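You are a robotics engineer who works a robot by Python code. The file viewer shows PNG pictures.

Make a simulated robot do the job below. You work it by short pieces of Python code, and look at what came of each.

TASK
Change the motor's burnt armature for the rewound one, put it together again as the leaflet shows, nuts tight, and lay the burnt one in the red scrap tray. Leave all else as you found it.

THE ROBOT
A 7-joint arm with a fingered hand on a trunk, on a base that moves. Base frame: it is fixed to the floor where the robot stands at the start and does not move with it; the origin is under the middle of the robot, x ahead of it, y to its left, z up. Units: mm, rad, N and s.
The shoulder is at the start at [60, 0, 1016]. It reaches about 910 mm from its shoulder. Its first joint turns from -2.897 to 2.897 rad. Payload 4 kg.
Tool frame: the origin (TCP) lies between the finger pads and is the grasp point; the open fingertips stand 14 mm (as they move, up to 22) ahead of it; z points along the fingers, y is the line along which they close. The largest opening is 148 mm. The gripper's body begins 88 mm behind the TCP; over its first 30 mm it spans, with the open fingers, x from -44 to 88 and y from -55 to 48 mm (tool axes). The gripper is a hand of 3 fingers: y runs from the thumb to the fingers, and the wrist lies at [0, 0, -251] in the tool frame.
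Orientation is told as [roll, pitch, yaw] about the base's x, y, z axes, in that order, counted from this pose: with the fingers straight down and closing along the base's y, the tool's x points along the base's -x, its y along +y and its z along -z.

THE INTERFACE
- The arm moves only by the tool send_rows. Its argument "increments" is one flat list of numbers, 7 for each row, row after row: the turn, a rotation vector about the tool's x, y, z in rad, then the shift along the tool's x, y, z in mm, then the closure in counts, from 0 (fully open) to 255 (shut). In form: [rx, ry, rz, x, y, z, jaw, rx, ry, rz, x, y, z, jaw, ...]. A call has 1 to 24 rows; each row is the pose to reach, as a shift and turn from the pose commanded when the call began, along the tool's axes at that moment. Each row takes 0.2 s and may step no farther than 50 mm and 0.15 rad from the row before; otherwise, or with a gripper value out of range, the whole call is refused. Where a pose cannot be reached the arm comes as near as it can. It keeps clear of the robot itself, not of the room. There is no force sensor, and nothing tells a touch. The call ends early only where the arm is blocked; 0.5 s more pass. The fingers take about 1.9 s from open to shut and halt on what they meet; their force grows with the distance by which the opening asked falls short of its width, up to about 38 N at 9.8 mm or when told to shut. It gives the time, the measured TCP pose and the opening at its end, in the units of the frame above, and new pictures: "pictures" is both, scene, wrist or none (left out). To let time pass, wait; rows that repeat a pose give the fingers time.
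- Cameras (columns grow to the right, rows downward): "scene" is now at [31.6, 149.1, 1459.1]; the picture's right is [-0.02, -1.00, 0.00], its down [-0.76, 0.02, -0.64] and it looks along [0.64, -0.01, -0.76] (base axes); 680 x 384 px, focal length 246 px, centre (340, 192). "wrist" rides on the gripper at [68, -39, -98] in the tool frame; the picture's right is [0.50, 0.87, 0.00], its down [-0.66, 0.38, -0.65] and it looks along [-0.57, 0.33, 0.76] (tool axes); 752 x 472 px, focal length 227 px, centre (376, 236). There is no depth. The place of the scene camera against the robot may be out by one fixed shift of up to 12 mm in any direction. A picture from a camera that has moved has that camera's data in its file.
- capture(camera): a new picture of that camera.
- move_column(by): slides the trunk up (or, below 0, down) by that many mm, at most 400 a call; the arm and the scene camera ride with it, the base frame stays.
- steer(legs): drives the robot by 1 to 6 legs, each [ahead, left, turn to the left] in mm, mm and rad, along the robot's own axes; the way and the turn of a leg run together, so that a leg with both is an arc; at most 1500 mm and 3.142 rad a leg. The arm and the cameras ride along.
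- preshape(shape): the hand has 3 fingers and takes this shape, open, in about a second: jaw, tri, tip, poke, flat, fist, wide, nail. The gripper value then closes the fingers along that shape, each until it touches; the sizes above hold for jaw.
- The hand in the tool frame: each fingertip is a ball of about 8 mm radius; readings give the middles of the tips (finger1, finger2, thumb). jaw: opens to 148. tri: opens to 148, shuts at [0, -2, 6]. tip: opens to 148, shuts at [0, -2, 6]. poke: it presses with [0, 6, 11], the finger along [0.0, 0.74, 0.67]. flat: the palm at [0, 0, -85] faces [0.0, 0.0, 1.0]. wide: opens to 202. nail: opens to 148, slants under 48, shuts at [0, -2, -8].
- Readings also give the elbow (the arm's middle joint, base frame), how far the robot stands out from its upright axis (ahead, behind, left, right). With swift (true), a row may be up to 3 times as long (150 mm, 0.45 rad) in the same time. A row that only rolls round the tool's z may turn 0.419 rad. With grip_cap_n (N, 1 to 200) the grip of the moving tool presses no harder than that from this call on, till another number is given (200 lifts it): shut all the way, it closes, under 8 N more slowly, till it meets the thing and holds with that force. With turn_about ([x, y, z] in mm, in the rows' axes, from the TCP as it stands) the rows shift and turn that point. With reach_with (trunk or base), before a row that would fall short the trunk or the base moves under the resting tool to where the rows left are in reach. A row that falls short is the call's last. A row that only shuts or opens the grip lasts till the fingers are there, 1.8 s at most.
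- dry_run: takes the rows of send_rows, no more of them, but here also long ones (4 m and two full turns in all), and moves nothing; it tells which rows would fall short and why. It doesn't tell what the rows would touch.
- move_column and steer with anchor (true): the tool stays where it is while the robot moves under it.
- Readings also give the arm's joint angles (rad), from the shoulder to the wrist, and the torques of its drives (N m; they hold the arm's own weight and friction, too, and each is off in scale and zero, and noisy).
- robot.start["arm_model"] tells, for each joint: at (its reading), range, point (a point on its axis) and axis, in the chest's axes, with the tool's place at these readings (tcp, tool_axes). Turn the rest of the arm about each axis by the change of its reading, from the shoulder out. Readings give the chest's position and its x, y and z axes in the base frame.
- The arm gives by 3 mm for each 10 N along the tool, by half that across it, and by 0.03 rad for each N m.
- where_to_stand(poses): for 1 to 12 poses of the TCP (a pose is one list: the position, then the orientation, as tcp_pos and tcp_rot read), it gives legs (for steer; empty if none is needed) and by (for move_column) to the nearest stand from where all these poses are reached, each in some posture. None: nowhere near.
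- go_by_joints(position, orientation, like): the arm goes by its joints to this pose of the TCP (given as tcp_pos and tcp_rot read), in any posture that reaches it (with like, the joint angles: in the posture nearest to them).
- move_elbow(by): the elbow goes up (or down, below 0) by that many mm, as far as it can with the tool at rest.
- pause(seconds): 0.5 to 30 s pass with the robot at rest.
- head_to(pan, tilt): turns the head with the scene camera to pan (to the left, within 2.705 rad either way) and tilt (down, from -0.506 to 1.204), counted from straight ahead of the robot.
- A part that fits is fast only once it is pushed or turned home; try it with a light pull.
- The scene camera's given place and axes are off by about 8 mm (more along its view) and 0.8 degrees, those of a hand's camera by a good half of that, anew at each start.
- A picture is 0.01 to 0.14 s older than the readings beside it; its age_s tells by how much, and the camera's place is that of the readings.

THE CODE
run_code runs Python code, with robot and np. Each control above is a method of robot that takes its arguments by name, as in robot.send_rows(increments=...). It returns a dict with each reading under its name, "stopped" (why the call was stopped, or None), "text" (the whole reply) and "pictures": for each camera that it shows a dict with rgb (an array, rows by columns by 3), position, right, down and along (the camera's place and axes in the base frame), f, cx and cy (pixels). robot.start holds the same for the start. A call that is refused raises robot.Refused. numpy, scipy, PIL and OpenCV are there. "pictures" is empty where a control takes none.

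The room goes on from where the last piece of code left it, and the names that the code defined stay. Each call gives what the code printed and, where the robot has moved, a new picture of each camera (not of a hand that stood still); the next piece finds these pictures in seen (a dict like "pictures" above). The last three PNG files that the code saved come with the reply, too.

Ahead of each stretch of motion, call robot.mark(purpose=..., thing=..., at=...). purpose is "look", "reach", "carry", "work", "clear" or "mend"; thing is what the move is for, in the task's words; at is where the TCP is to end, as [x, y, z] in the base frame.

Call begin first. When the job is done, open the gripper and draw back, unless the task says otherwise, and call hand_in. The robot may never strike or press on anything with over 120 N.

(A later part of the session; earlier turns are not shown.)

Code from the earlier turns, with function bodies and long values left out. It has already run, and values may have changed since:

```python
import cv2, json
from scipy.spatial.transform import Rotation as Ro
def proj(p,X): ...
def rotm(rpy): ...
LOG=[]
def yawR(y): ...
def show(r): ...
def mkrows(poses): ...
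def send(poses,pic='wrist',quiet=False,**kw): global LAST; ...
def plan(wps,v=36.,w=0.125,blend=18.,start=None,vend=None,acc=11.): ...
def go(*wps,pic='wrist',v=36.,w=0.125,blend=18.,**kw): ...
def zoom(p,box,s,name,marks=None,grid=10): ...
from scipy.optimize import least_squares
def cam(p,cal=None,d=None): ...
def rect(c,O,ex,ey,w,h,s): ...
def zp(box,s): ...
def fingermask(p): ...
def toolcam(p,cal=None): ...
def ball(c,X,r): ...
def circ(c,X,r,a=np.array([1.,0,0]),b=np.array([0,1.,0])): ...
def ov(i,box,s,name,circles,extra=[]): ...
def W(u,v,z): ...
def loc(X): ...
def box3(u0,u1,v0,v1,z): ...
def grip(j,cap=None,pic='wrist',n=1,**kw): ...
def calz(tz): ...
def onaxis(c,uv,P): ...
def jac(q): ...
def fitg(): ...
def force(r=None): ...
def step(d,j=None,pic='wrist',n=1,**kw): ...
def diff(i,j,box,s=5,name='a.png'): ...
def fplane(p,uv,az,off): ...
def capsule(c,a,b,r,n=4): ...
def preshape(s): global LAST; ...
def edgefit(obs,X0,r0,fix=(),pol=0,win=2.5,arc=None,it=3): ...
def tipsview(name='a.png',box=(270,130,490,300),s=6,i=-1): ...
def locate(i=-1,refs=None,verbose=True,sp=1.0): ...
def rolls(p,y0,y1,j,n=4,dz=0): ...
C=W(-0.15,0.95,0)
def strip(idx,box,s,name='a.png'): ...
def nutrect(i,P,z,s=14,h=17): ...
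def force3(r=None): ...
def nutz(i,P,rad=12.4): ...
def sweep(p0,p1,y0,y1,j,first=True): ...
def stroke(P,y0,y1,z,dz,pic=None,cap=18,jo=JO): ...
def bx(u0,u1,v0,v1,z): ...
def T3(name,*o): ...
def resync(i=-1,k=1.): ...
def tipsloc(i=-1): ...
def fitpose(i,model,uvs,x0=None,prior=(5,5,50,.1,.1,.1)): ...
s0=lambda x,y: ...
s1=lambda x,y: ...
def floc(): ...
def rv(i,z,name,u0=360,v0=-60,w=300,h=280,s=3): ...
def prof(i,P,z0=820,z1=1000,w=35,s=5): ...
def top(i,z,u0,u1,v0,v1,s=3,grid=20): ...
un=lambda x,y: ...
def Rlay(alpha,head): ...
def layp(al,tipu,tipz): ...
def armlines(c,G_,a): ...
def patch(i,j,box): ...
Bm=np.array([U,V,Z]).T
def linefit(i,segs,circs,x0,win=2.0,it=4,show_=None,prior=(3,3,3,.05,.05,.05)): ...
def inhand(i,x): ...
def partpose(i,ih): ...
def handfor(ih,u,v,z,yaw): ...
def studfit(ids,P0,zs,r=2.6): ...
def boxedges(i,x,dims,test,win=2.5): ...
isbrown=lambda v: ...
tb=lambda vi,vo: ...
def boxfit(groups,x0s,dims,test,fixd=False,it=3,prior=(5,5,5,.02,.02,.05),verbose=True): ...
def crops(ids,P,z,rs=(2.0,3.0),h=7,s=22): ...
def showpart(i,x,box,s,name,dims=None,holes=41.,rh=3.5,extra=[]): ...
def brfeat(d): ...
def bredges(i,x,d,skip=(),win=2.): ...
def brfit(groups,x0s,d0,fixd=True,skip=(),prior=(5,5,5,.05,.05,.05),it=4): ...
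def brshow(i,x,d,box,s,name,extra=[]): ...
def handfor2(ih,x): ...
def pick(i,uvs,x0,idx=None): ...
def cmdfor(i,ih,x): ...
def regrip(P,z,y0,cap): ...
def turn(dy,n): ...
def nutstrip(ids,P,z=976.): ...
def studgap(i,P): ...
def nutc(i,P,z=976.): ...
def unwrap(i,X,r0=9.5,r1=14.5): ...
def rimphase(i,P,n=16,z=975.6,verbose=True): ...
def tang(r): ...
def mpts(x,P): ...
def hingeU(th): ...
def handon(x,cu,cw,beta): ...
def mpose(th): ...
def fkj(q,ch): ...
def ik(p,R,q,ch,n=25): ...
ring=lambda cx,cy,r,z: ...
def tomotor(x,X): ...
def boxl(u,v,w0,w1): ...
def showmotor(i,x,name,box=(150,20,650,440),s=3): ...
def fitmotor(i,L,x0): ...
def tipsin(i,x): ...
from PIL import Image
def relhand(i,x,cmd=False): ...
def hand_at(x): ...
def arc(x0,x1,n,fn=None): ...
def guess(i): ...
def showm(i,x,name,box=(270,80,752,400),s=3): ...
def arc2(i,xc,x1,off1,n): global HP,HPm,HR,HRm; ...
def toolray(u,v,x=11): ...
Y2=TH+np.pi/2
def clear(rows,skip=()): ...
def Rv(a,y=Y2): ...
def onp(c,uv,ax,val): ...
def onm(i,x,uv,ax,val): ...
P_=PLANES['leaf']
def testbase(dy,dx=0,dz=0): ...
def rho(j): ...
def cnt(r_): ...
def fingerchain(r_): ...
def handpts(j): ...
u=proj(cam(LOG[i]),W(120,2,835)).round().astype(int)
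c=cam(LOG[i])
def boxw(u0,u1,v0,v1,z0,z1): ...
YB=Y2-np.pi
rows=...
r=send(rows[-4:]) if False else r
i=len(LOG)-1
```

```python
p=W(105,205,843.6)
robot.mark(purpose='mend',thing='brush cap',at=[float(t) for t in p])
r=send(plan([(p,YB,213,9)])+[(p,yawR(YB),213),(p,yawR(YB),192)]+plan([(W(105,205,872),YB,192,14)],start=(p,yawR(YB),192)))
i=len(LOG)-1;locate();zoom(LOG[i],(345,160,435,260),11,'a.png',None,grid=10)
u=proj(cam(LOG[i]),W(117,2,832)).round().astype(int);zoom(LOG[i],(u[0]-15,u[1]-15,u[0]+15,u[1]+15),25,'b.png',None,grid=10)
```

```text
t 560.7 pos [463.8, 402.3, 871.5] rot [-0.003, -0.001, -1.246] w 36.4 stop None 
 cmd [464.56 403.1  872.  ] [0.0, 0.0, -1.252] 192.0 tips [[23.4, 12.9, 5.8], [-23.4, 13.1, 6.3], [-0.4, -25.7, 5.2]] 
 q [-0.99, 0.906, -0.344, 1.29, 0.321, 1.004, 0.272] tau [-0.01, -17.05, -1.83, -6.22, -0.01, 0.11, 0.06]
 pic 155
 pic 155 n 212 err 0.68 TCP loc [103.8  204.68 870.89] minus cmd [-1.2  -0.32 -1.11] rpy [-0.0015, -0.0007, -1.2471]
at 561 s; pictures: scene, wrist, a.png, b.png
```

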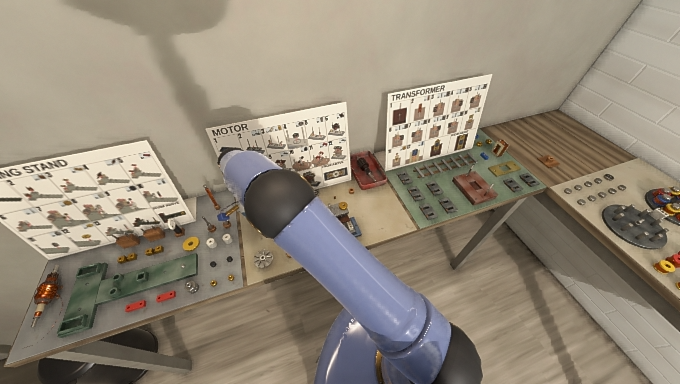

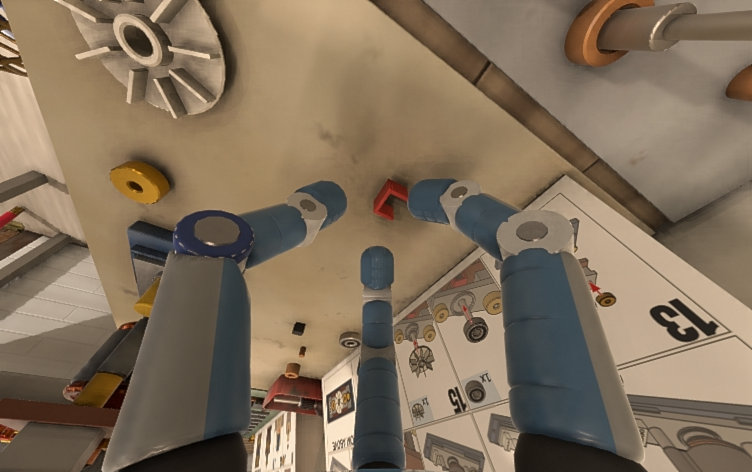

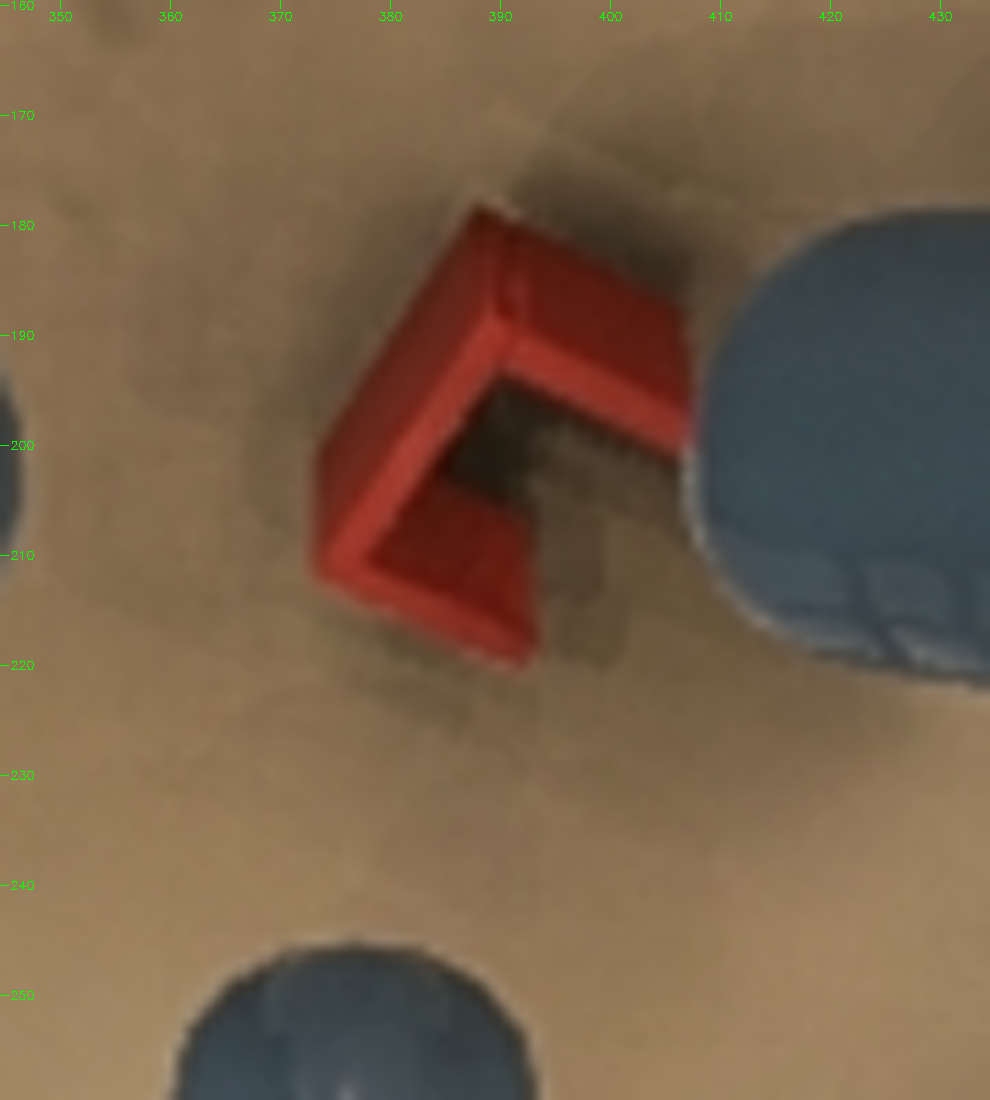

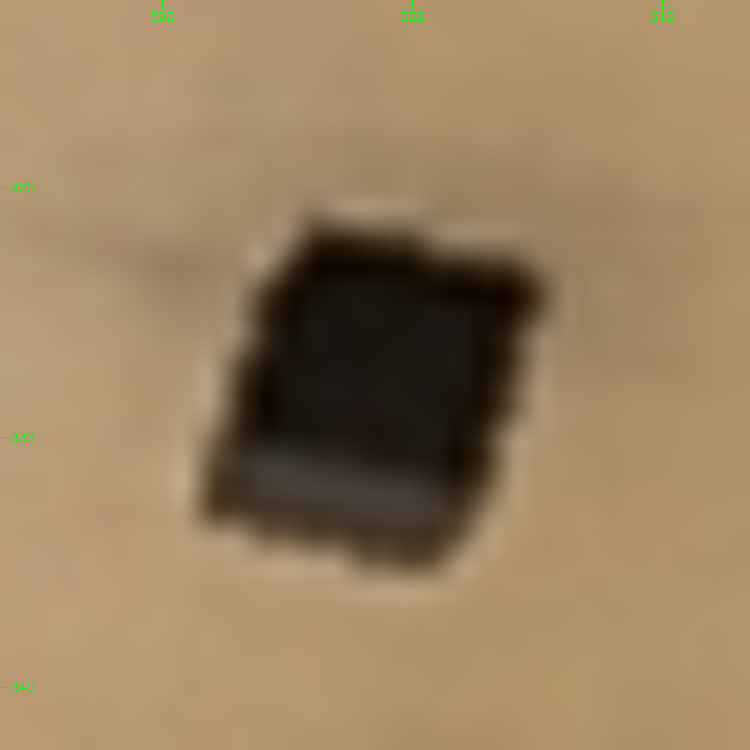

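```python
from scipy.spatial import ConvexHull
def boxc(x):
    cu,cv,yaw,l,w_,h=x;P=np.array([[a*l/2,b*w_/2,c_*h] for a in(-1,1) for b in(-1,1) for c_ in(0,1)])
    P=Ro.from_rotvec([0,0,yaw]).apply(P)+[cu,cv,826.3];return C+P@Bm.T
def sdf(poly,pts):
    H=ConvexHull(poly).equations;return (pts@H[:,:2].T+H[:,2]).max(1)
def silfit(ids,x0,sig,h=14):
    D=[]
    for i in ids:
        c=cam(LOG[i]);u=proj(c,boxc(x0).mean(0)).round().astype(int);g=LOG[i]['rgb'][u[1]-h:u[1]+h,u[0]-h:u[0]+h,0].astype(float)
        yy,xx=np.mgrid[u[1]-h:u[1]+h,u[0]-h:u[0]+h];bg=np.median(np.r_[g[0],g[-1],g[:,0],g[:,-1]]);D.append((c,np.c_[xx.ravel(),yy.ravel()],np.clip((bg-g.ravel())/(bg-40),0,1)))
    def res(x):
        out=[(x[:6]-x0)/sig*.1]
        for k,(c,pts,a) in enumerate(D): out.append(np.clip(.5-sdf(proj(c,boxc(x[:6]))+x[6+2*k:8+2*k],pts)/1.3,0,1)-a)
        return np.concatenate(out+[x[6:]*.1])
    o=least_squares(res,np.r_[x0,np.zeros(2*len(ids))],diff_step=None,x_scale=1);return o.x
print(silfit([154,155],np.array([116,1.5,0,11.3,7.7,11.3]),np.array([2,.5,.01,3,.05,3])).round(2))
c=cam(LOG[155]);z11=zp((345,160,435,260),11)
for n,p,z in [('botR',(478,203),826.3),('botL',(315,460),826.3),('topR',(490,315),839.9),('topL',(314,578),839.9),('legL',(522,672),839.9)]: print(n,onp(c,z11(*p),2,z))
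rows=plan([(W(110,170,880),YB,200),(W(110,20,880),YB,216),(W(110,2,864),YB,216,14)]);print(len(rows),clear(rows))
```

```text
[115.58   1.47  -0.01  11.23   7.73  11.26   0.47   0.42   0.47   0.34]
botR [107.14 213.82 826.3 ]
botL [107.61 193.48 826.3 ]
topR [107.11 213.96 839.9 ]
topL [107.43 193.8  839.9 ]
legL [122.02 194.09 839.9 ]
10 {'foot': (43.8, 9), 'body': (17.0, 5), 'plate': (16.6, 5), 'caps': (21.5, 7), 'brk': (27.5, 5), 'shaft': (50.9, 7), 'nutR': (50.5, 9), 'studL': (48.8, 9), 'capac': (53.7, 5), 'peg': (37.3, 9), 'bearing': (45.9, 9), 'mat': (23.7, 9), 'fan': (60.0, 0), 'nutL': (94.1, 2), 'leaf': (64.4, 9)}
at 561 s; pictures: none, as the robot has not moved
```

```python
rows=plan([(W(110,170,878),YB,196),(W(118,30,878),YB,200),(W(120,2,862),YB,200,14)]);print(len(rows),clear(rows))
robot.mark(purpose='mend',thing='brush',at=[float(t) for t in rows[-1][0]])
r=send(rows);i=len(LOG)-1;locate()
u=proj(cam(LOG[i]),W(116,2,832)).round().astype(int);zoom(LOG[i],(u[0]-22,u[1]-22,u[0]+22,u[1]+22),22,'a.png',None,grid=10);print(u)
O11=P_['O']+P_['ex']*(60+1200/4.5)+P_['ey']*(100+178/4.5);best=[]
for k,p in enumerate(LOG):
    if p.get('cam')!='wrist': continue
    c=cam(p)
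    if (O11-c['position'])@c['along']<20: continue
    uu=proj(c,np.array([O11,O11+P_['ex'],O11+P_['ey']]))
    if 20<uu[0,0]<732 and 20<uu[0,1]<452: best.append((round(float(np.linalg.svd(uu[1:]-uu[0])[1][1]),2),k))
best.sort(reverse=True);ims=[]
for _,k in best[:8]:
    I,uv=rect(cam(LOG[k]),O11-P_['ex']*20-P_['ey']*18,P_['ex'],P_['ey'],36,36,11);I=I.copy();cv2.putText(I,str(k),(5,20),0,.6,(0,255,0),2);ims.append(I)
Image.fromarray(np.vstack([np.hstack(ims[:4]),np.hstack(ims[4:8])])).save('b.png')
```

```text
10 {'foot': (47.9, 9), 'body': (20.7, 5), 'plate': (20.6, 5), 'caps': (28.7, 7), 'brk': (31.6, 5), 'shaft': (59.2, 7), 'nutR': (58.9, 9), 'studL': (56.1, 5), 'capac': (55.3, 4), 'peg': (30.3, 9), 'bearing': (34.3, 9), 'mat': (21.7, 9), 'fan': (59.8, 0), 'nutL': (92.7, 2), 'leaf': (53.6, 9)}
t 563.2 pos [540.7, 216.6, 861.2] rot [-0.005, 0.0, -1.248] w 33.0 stop None 
 cmd [542.47 215.04 862.  ] [0.0, 0.0, -1.252] 200.0 tips [[20.1, 12.3, 5.3], [-20.6, 11.8, 5.9], [0.5, -23.8, 6.4]] 
 q [-0.66, 0.805, -0.347, 1.527, 0.326, 0.871, -0.124] tau [0.21, -15.83, -1.77, -5.45, -0.11, -0.04, -0.04]
 pic 156
 pic 156 n 79 err 0.81 TCP loc [119.21   2.48 861.23] minus cmd [-0.79  0.48 -0.77] rpy [-0.004, 0.0001, -1.248]
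[372 197]
at 563 s; pictures: scene, wrist, a.png, b.png
```

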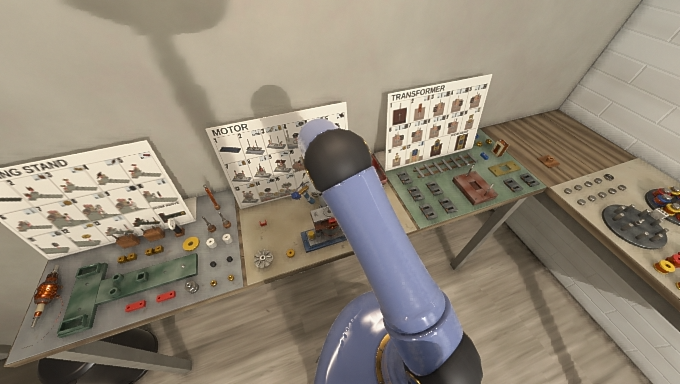

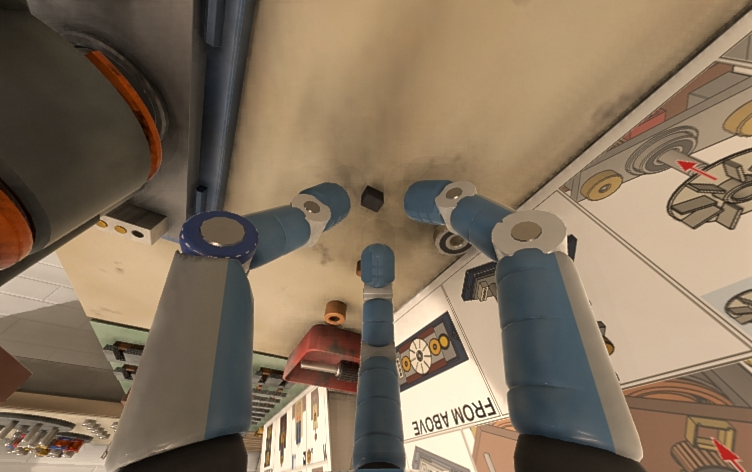

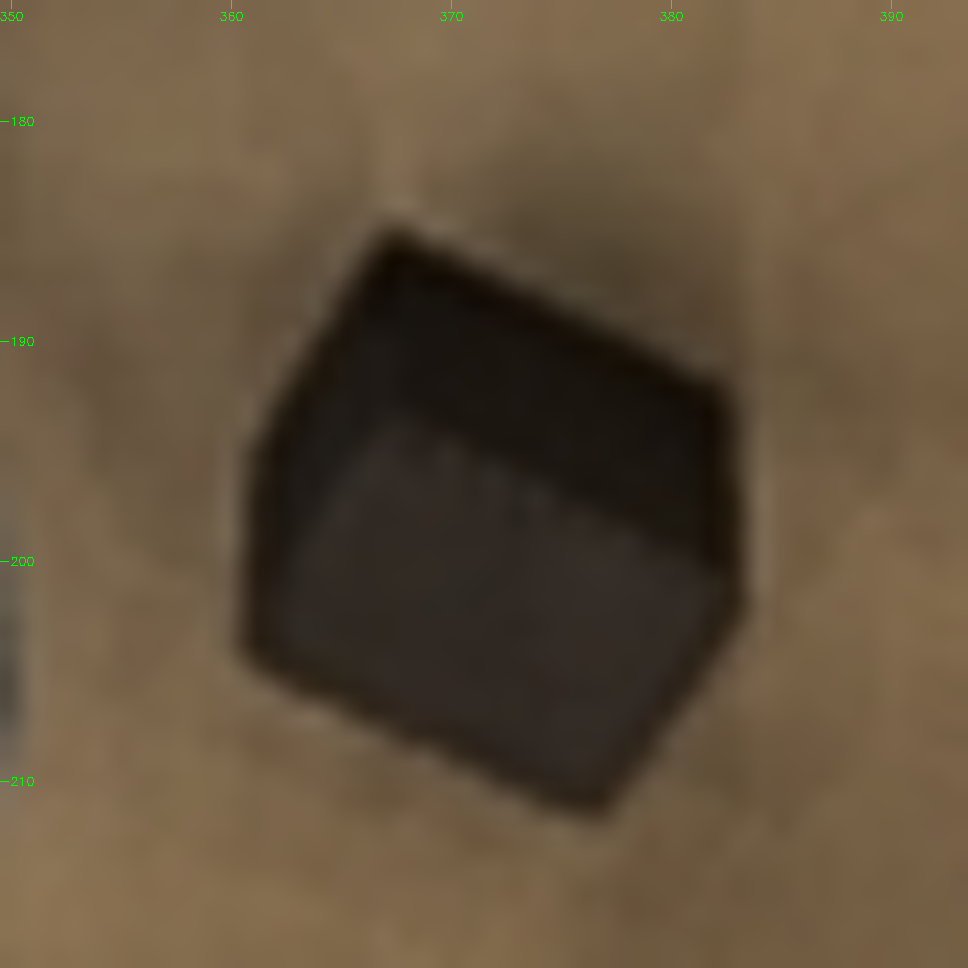

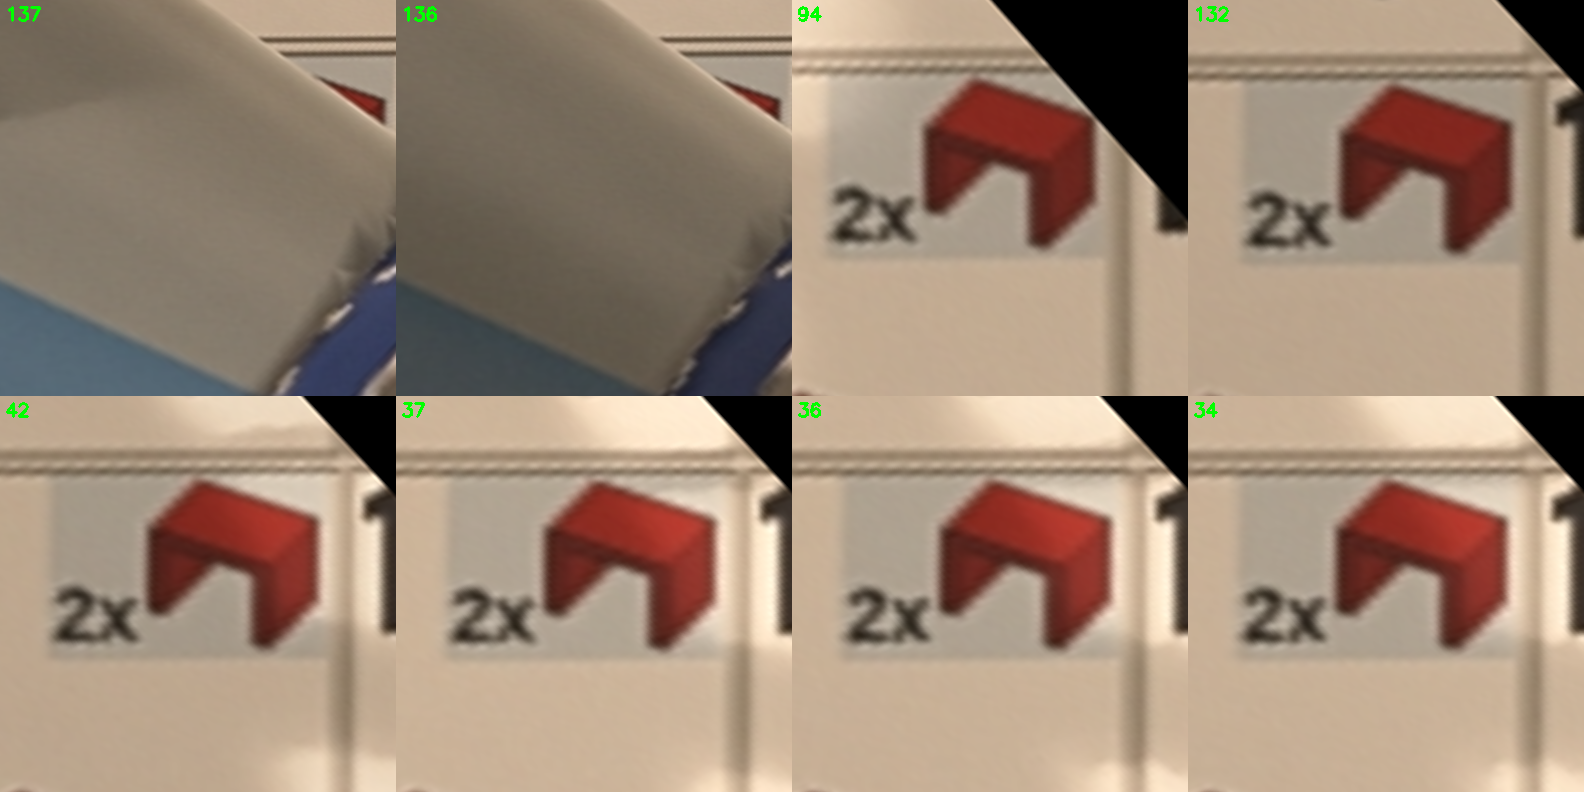

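```python
x_=silfit([156],np.array([116,1.5,0,11.3,7.7,11.3]),np.array([5,5,.1,3,3,3]),h=17);print(x_.round(2))
c=cam(LOG[156]);z22=zp((350,175,394,219),22)
sil=[z22(*p) for p in[(392,222),(735,388),(750,608),(605,828),(236,657),(248,445)]]
idx=[2,6,7,5,1,0]
o=least_squares(lambda x:(proj(c,boxc(x)[idx])-sil).ravel(),[116,2,0,11,7.7,11]);print(o.x.round(2),np.abs(o.fun).max())
P8=boxc(o.x);E=[(0,1),(2,3),(4,5),(6,7),(0,2),(1,3),(4,6),(5,7),(0,4),(1,5),(2,6),(3,7)]
zoom(LOG[156],(350,175,394,219),22,'a.png',[proj(c,P8[list(e)]) for e in E],grid=10)
zoom(LOG[156],(660,390,752,472),10,'b.png',None,grid=10)
```

```text
[117.     1.02   0.03  11.57   8.33  12.02  -0.57  -1.24]
[116.44   1.35   0.02  11.45   8.29  11.39] 0.30480968156626886
at 563 s; pictures: a.png, b.png
```

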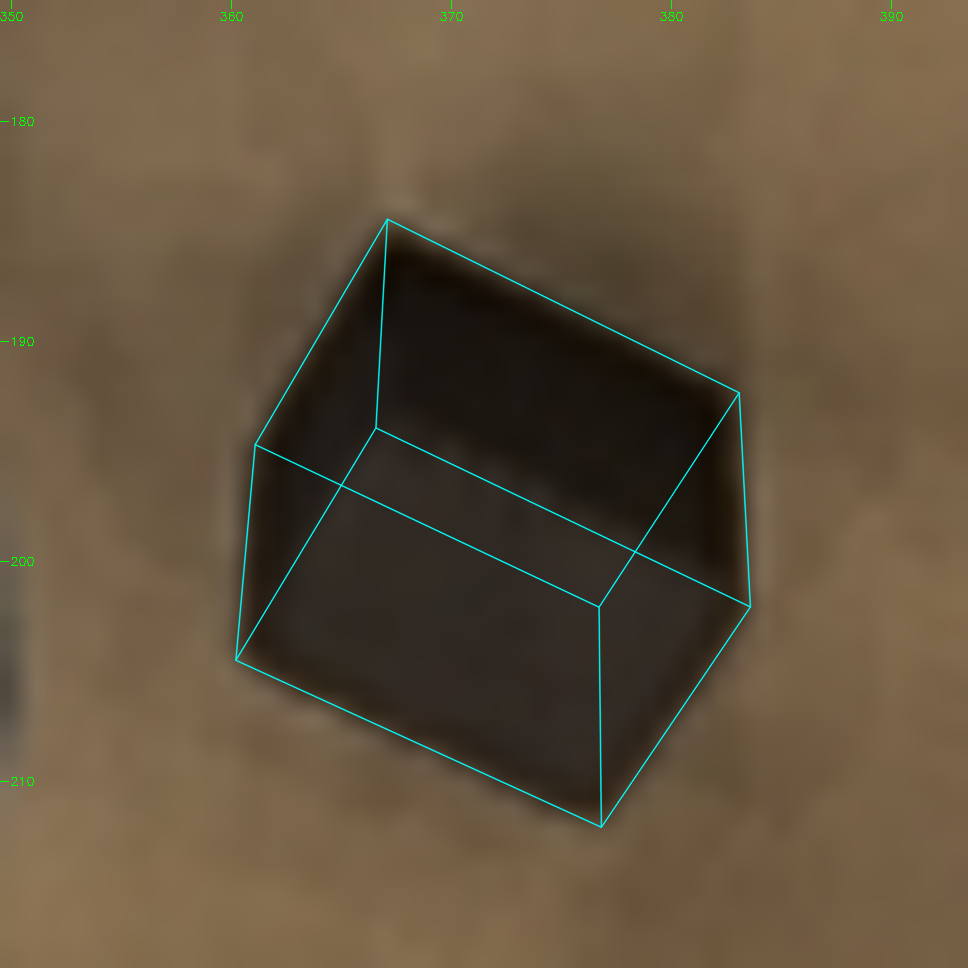

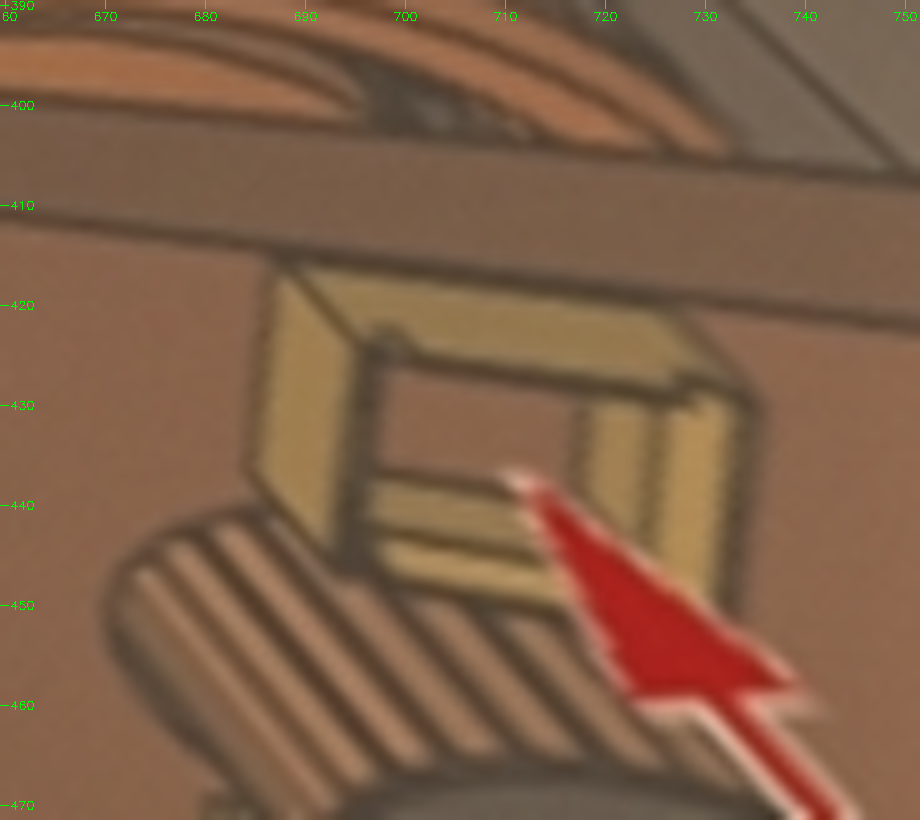

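```python
p=W(110.3,0.8,841.9);y=YB+.015
rows=plan([(W(110.5,.8,856),y,216,10),(p,y,216,8)],blend=4)
robot.mark(purpose='mend',thing='brush',at=[float(t) for t in p])
r=send(rows+[(p,yawR(y),240)],grip_cap_n=9);i=len(LOG)-1
zoom(LOG[i],(345,180,425,270),12,'a.png',None,grid=10)
```

```text
t 565.4 pos [533.0, 211.8, 841.4] rot [-0.003, -0.002, -1.241] w 10.3 stop None 
 cmd [533.63 210.86 841.9 ] [0.0, 0.0, -1.237] 240 tips [[9.9, 4.6, 5.0], [-9.6, 3.9, 5.1], [0.3, -8.9, 4.0]] 
 q [-0.653, 0.817, -0.332, 1.576, 0.333, 0.808, -0.143] tau [-0.01, -16.15, -1.63, -5.36, 0.01, 0.05, 0.02]
 pic 157
at 565 s; pictures: scene, wrist, a.png
```

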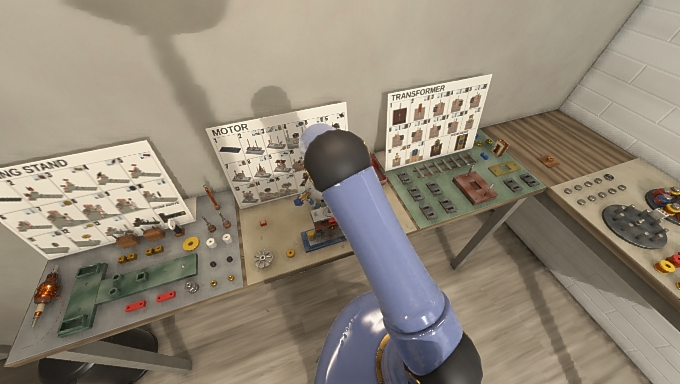

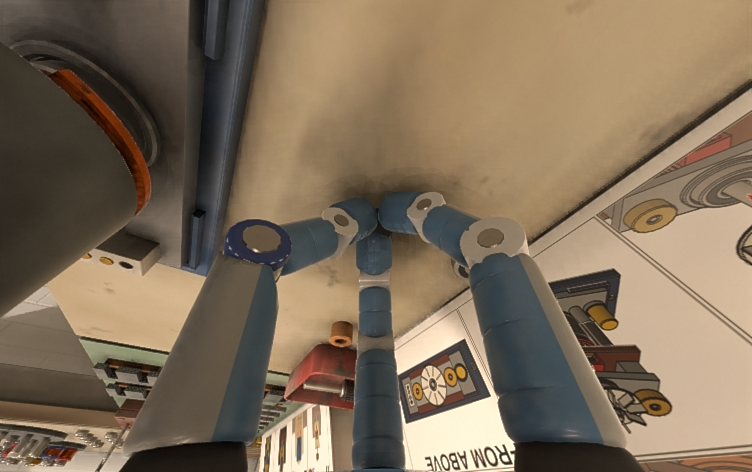

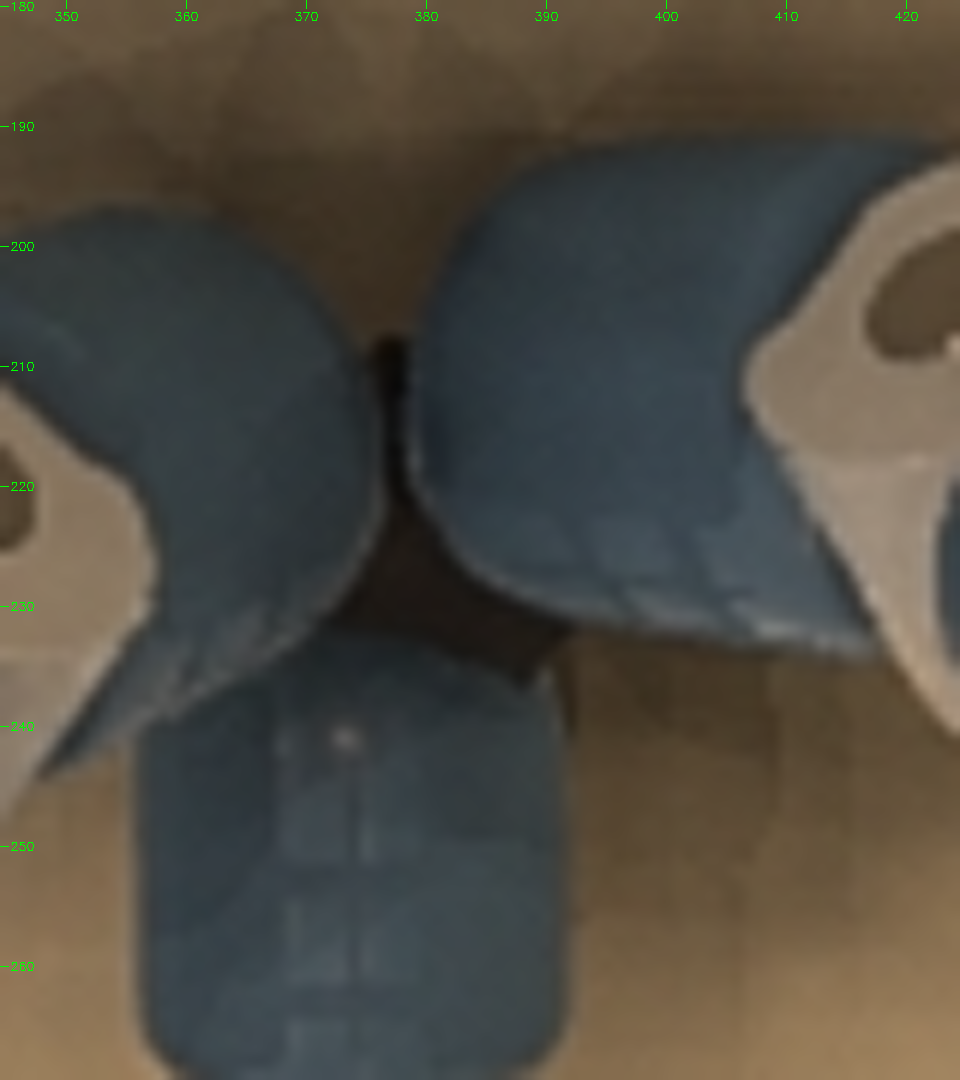

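```python
def tipcirc(i,r_=8):
    p=LOG[i];c=cam(p);d=p.get('d',np.zeros(6));Rt=Ro.from_rotvec(d[3:]).as_matrix()@rotm(p['tr']);out=[]
    for t in p['tips']:
        X=p['tp']+d[:3]+Rt@t;n=X-c['position'];n/=np.linalg.norm(n);a=np.cross(n,[0,0,1.]);a/=np.linalg.norm(a);b=np.cross(n,a)
        out.append(proj(c,X+r_*(np.cos(np.linspace(0,6.284,40))[:,None]*a+np.sin(np.linspace(0,6.284,40))[:,None]*b)))
    return out
LOG[157]['d']=LOG[156]['d'].copy();c=cam(LOG[157]);print(LOG[157]['d'],loc(LOG[157]['tp']+LOG[157]['d'][:3]))
P8=boxc([116.5,1.3,.02,11.1,8,11.8])
a=LOG[157]['rgb'];B=dict(LOG[157]);B['rgb']=(255*(a/255.)**.55).astype(np.uint8)
zoom(B,(345,180,425,270),12,'a.png',[proj(c,P8[list(e)]) for e in E]+tipcirc(157),grid=10)
zoom(B,(345,180,425,270),12,'b.png',None,grid=10)
```

```text
[ 0.86 -1.35  0.03  0.   -0.   -0.  ] [110.39   0.34 841.43]
at 565 s; pictures: a.png, b.png
```

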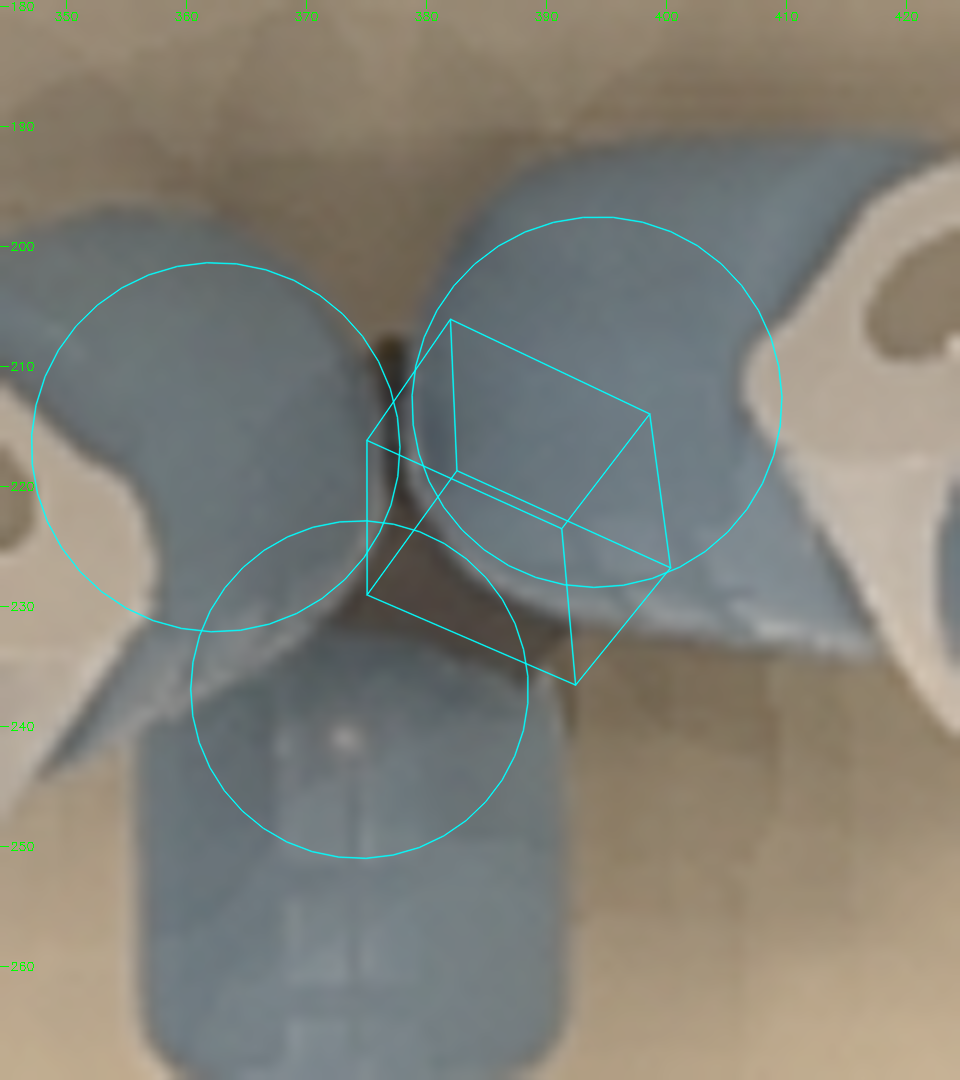

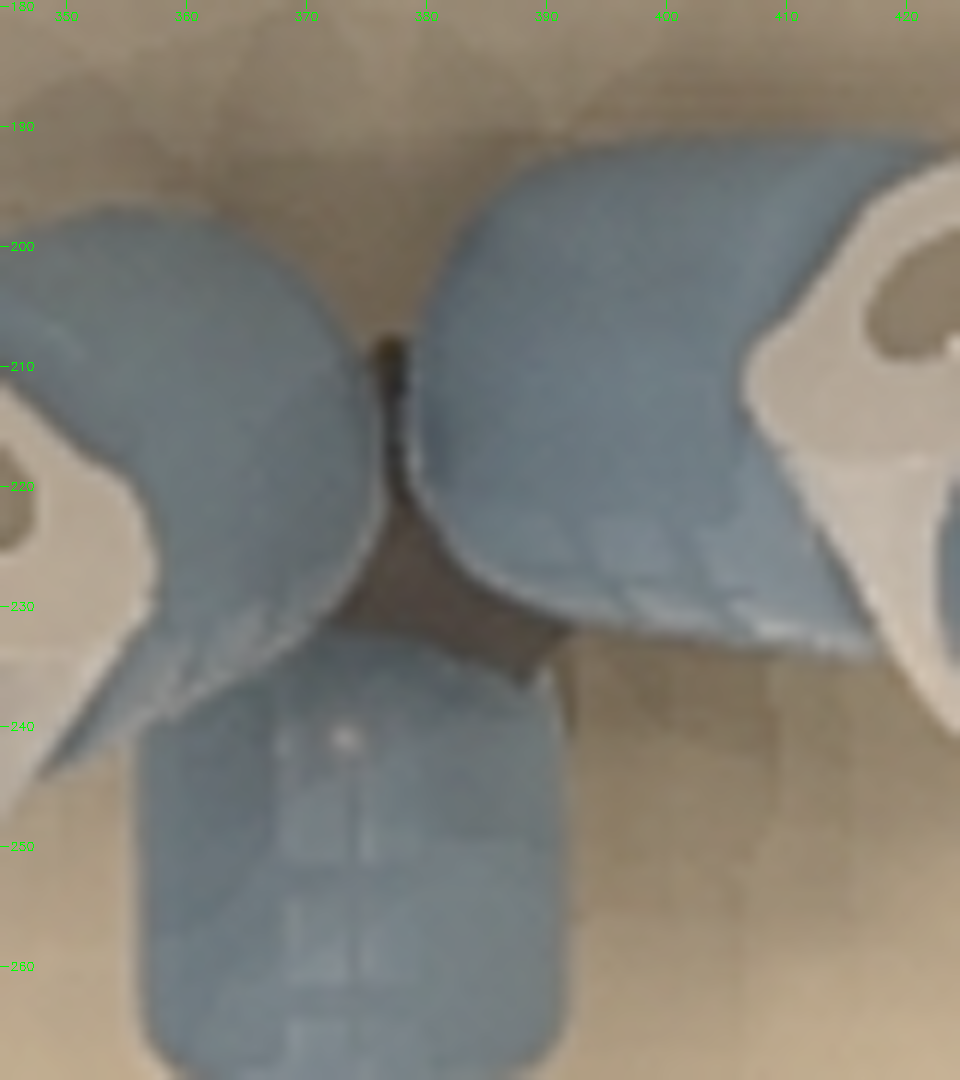

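```python
robot.mark(purpose='mend',thing='brush',at=[float(t) for t in W(122,150,843)])
r=go((W(111,.8,868),y,240,9));i=len(LOG)-1
B=dict(LOG[i]);B['rgb']=(255*(B['rgb']/255.)**.55).astype(np.uint8);zoom(B,(345,170,425,260),12,'a.png',None,grid=10)
rows=plan([(W(120,60,880),y+1.0,240),(W(122,130,880),y+2.2,240),(W(122,150,866),Y2+.015,240)],w=.14,blend=14);print(len(rows),clear(rows))
print(robot.dry_run(increments=mkrows(rows[1::2]))['text'])
```

```text
t 566.7 pos [532.3, 211.1, 867.9] rot [-0.003, -0.002, -1.241] w 7.6 stop None 
 cmd [534.3  211.08 868.  ] [0.0, 0.0, -1.237] 240.0 tips [[11.5, 7.6, 7.2], [-12.2, 7.4, 7.0], [0.0, -11.9, 5.0]] 
 q [-0.663, 0.77, -0.344, 1.571, 0.314, 0.859, -0.129] tau [0.25, -15.49, -1.46, -5.69, 0.06, 0.16, -0.02]
 pic 158
26 {'foot': (51.4, 0), 'body': (23.3, 0), 'plate': (24.7, 0), 'caps': (26.8, 0), 'brk': (10.6, 7), 'shaft': (42.2, 10), 'nutR': (51.2, 0), 'studL': (20.0, 9), 'capac': (70.8, 0), 'peg': (44.9, 0), 'bearing': (45.7, 4), 'mat': (25.7, 25), 'fan': (91.3, 25), 'nutL': (107.2, 18), 'leaf': (33.3, 25)}
every row is in reach
fingertips at the last pose, as now bent (base frame): [[495.0, 344.0, 859.0], [487.0, 365.0, 859.0], [508.0, 360.0, 859.0]]
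at 567 s; pictures: scene, wrist, a.png
```

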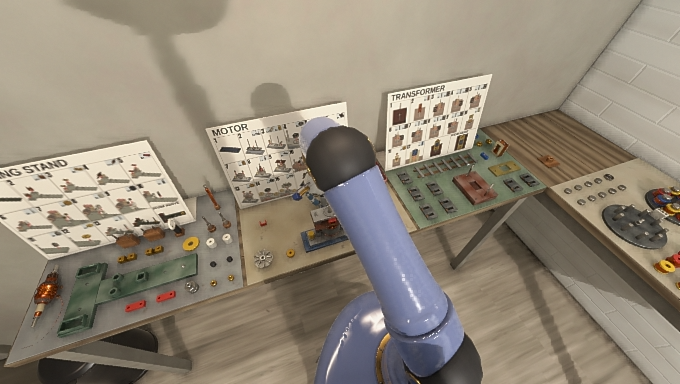

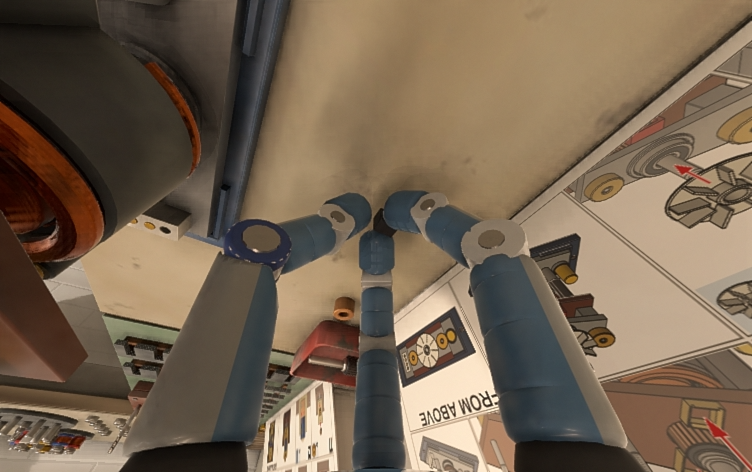

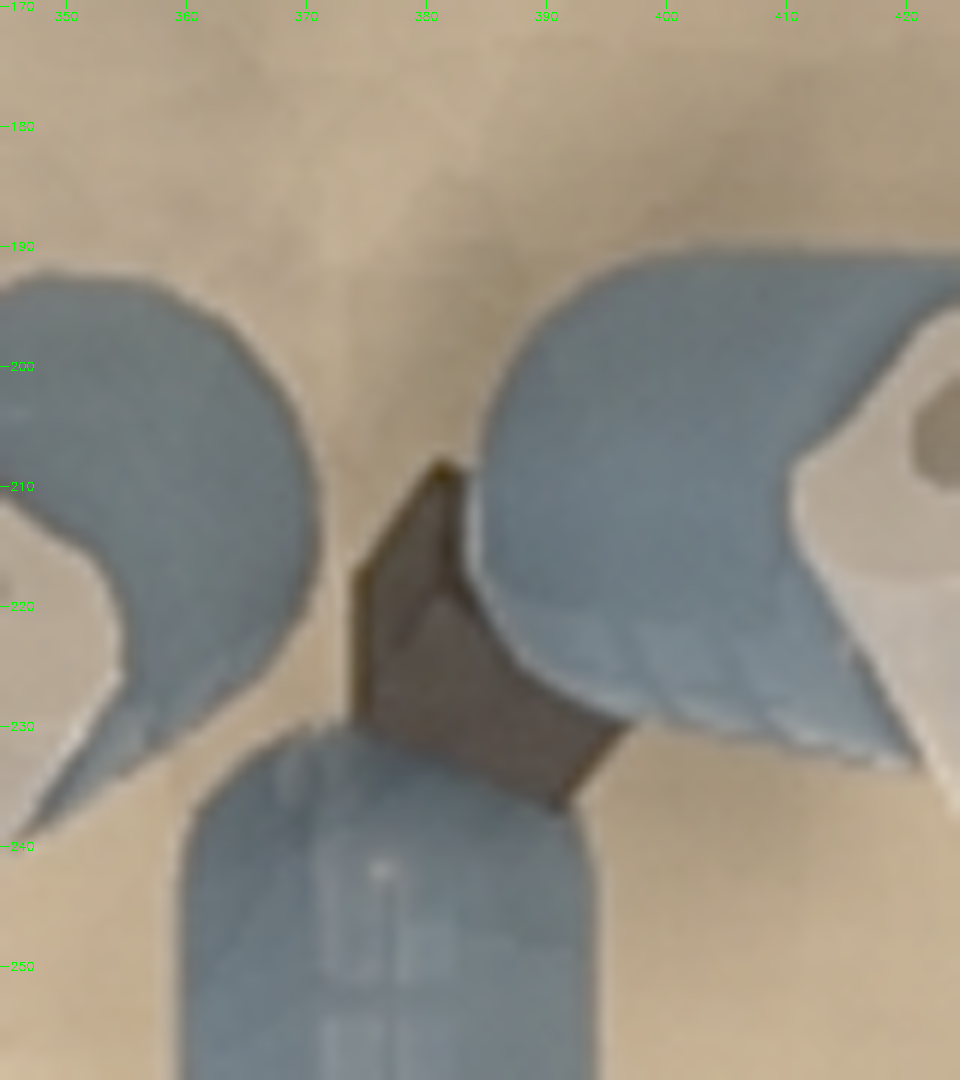

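```python
rows=plan([(W(127,55,876),y+.9,240),(W(126,130,876),y+2.2,240),(W(122,150,860),Y2+.015,240)],w=.145,blend=14);print(len(rows),clear(rows))
r=send(rows);i=len(LOG)-1;locate()
def bright(i,box,s,name,marks=None,g=.55):
    B=dict(LOG[i]);B['rgb']=(255*(B['rgb']/255.)**g).astype(np.uint8);zoom(B,box,s,name,marks,grid=10)
bright(i,(345,170,425,260),12,'a.png')
```

```text
25 {'foot': (51.6, 0), 'body': (23.6, 0), 'plate': (25.0, 0), 'caps': (27.1, 0), 'brk': (13.0, 8), 'shaft': (46.7, 10), 'nutR': (51.5, 0), 'studL': (25.5, 8), 'capac': (70.9, 0), 'peg': (44.9, 0), 'bearing': (41.5, 4), 'mat': (19.7, 24), 'fan': (88.1, 24), 'nutL': (106.8, 18), 'leaf': (30.5, 8)}
t 573.0 pos [498.2, 356.0, 859.5] rot [0.002, 0.002, 1.906] w 7.8 stop None 
 cmd [497.95 356.2  860.  ] [0.0, 0.0, 1.905] 240.0 tips [[10.8, 6.2, 5.7], [-10.5, 6.7, 6.5], [0.0, -11.9, 5.0]] 
 q [-0.468, 0.911, 0.372, 1.33, -0.356, 0.969, -2.566] tau [-0.18, -17.1, 2.24, -5.65, -0.06, -0.04, 0.02]
 pic 159
 pic 159 n 10 err 1.47 TCP loc [121.02 149.48 859.46] minus cmd [-0.98 -0.52 -0.54] rpy [0.002, 0.0021, 1.9071]
at 573 s; pictures: scene, wrist, a.png
```

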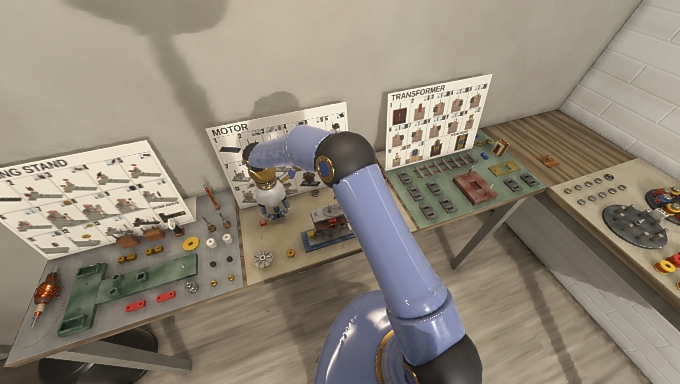

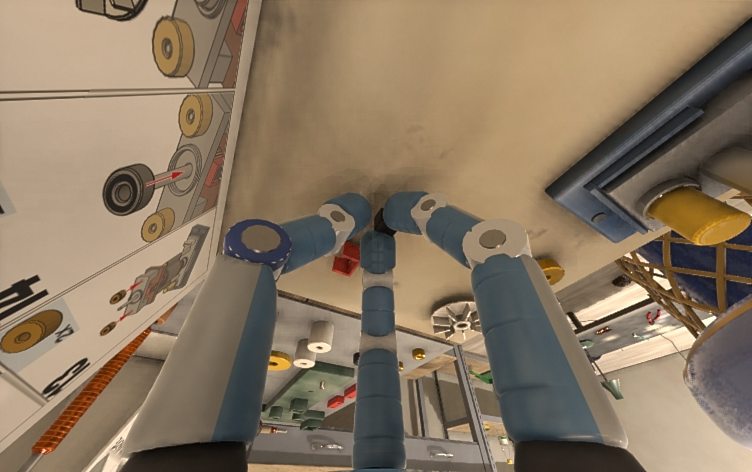

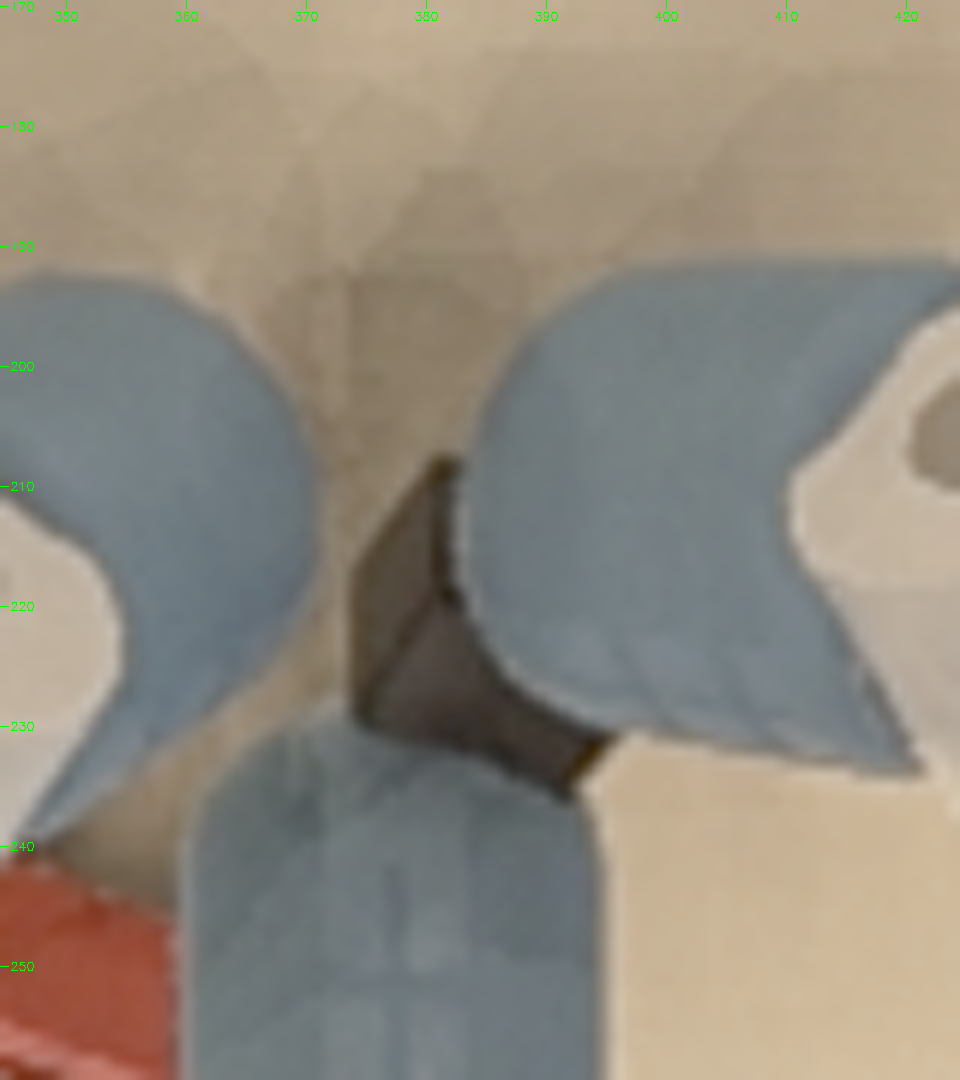

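```python
for k in('d','T','Rt'): LOG[159].pop(k,None)
p=W(122,150,841.7);y=Y2+.015
r=send(plan([(p,y,240,8)])+[(p,yawR(y),240),(p,yawR(y),208)]);i=len(LOG)-1
bright(i,(345,180,425,270),12,'a.png');print(loc(LOG[i]['tp']))
```

```text
t 574.7 pos [496.2, 355.7, 842.2] rot [0.002, 0.002, 1.906] w 27.4 stop None 
 cmd [497.95 356.2  841.7 ] [0.0, 0.0, 1.905] 208 tips [[18.4, 11.8, 6.8], [-18.5, 10.9, 6.2], [0.2, -21.7, 5.8]] 
 q [-0.471, 0.939, 0.365, 1.335, -0.367, 0.935, -2.559] tau [0.13, -17.6, 2.22, -5.69, -0.03, 0.03, 0.0]
 pic 160
[120.18 150.07 842.2 ]
at 575 s; pictures: scene, wrist, a.png
```

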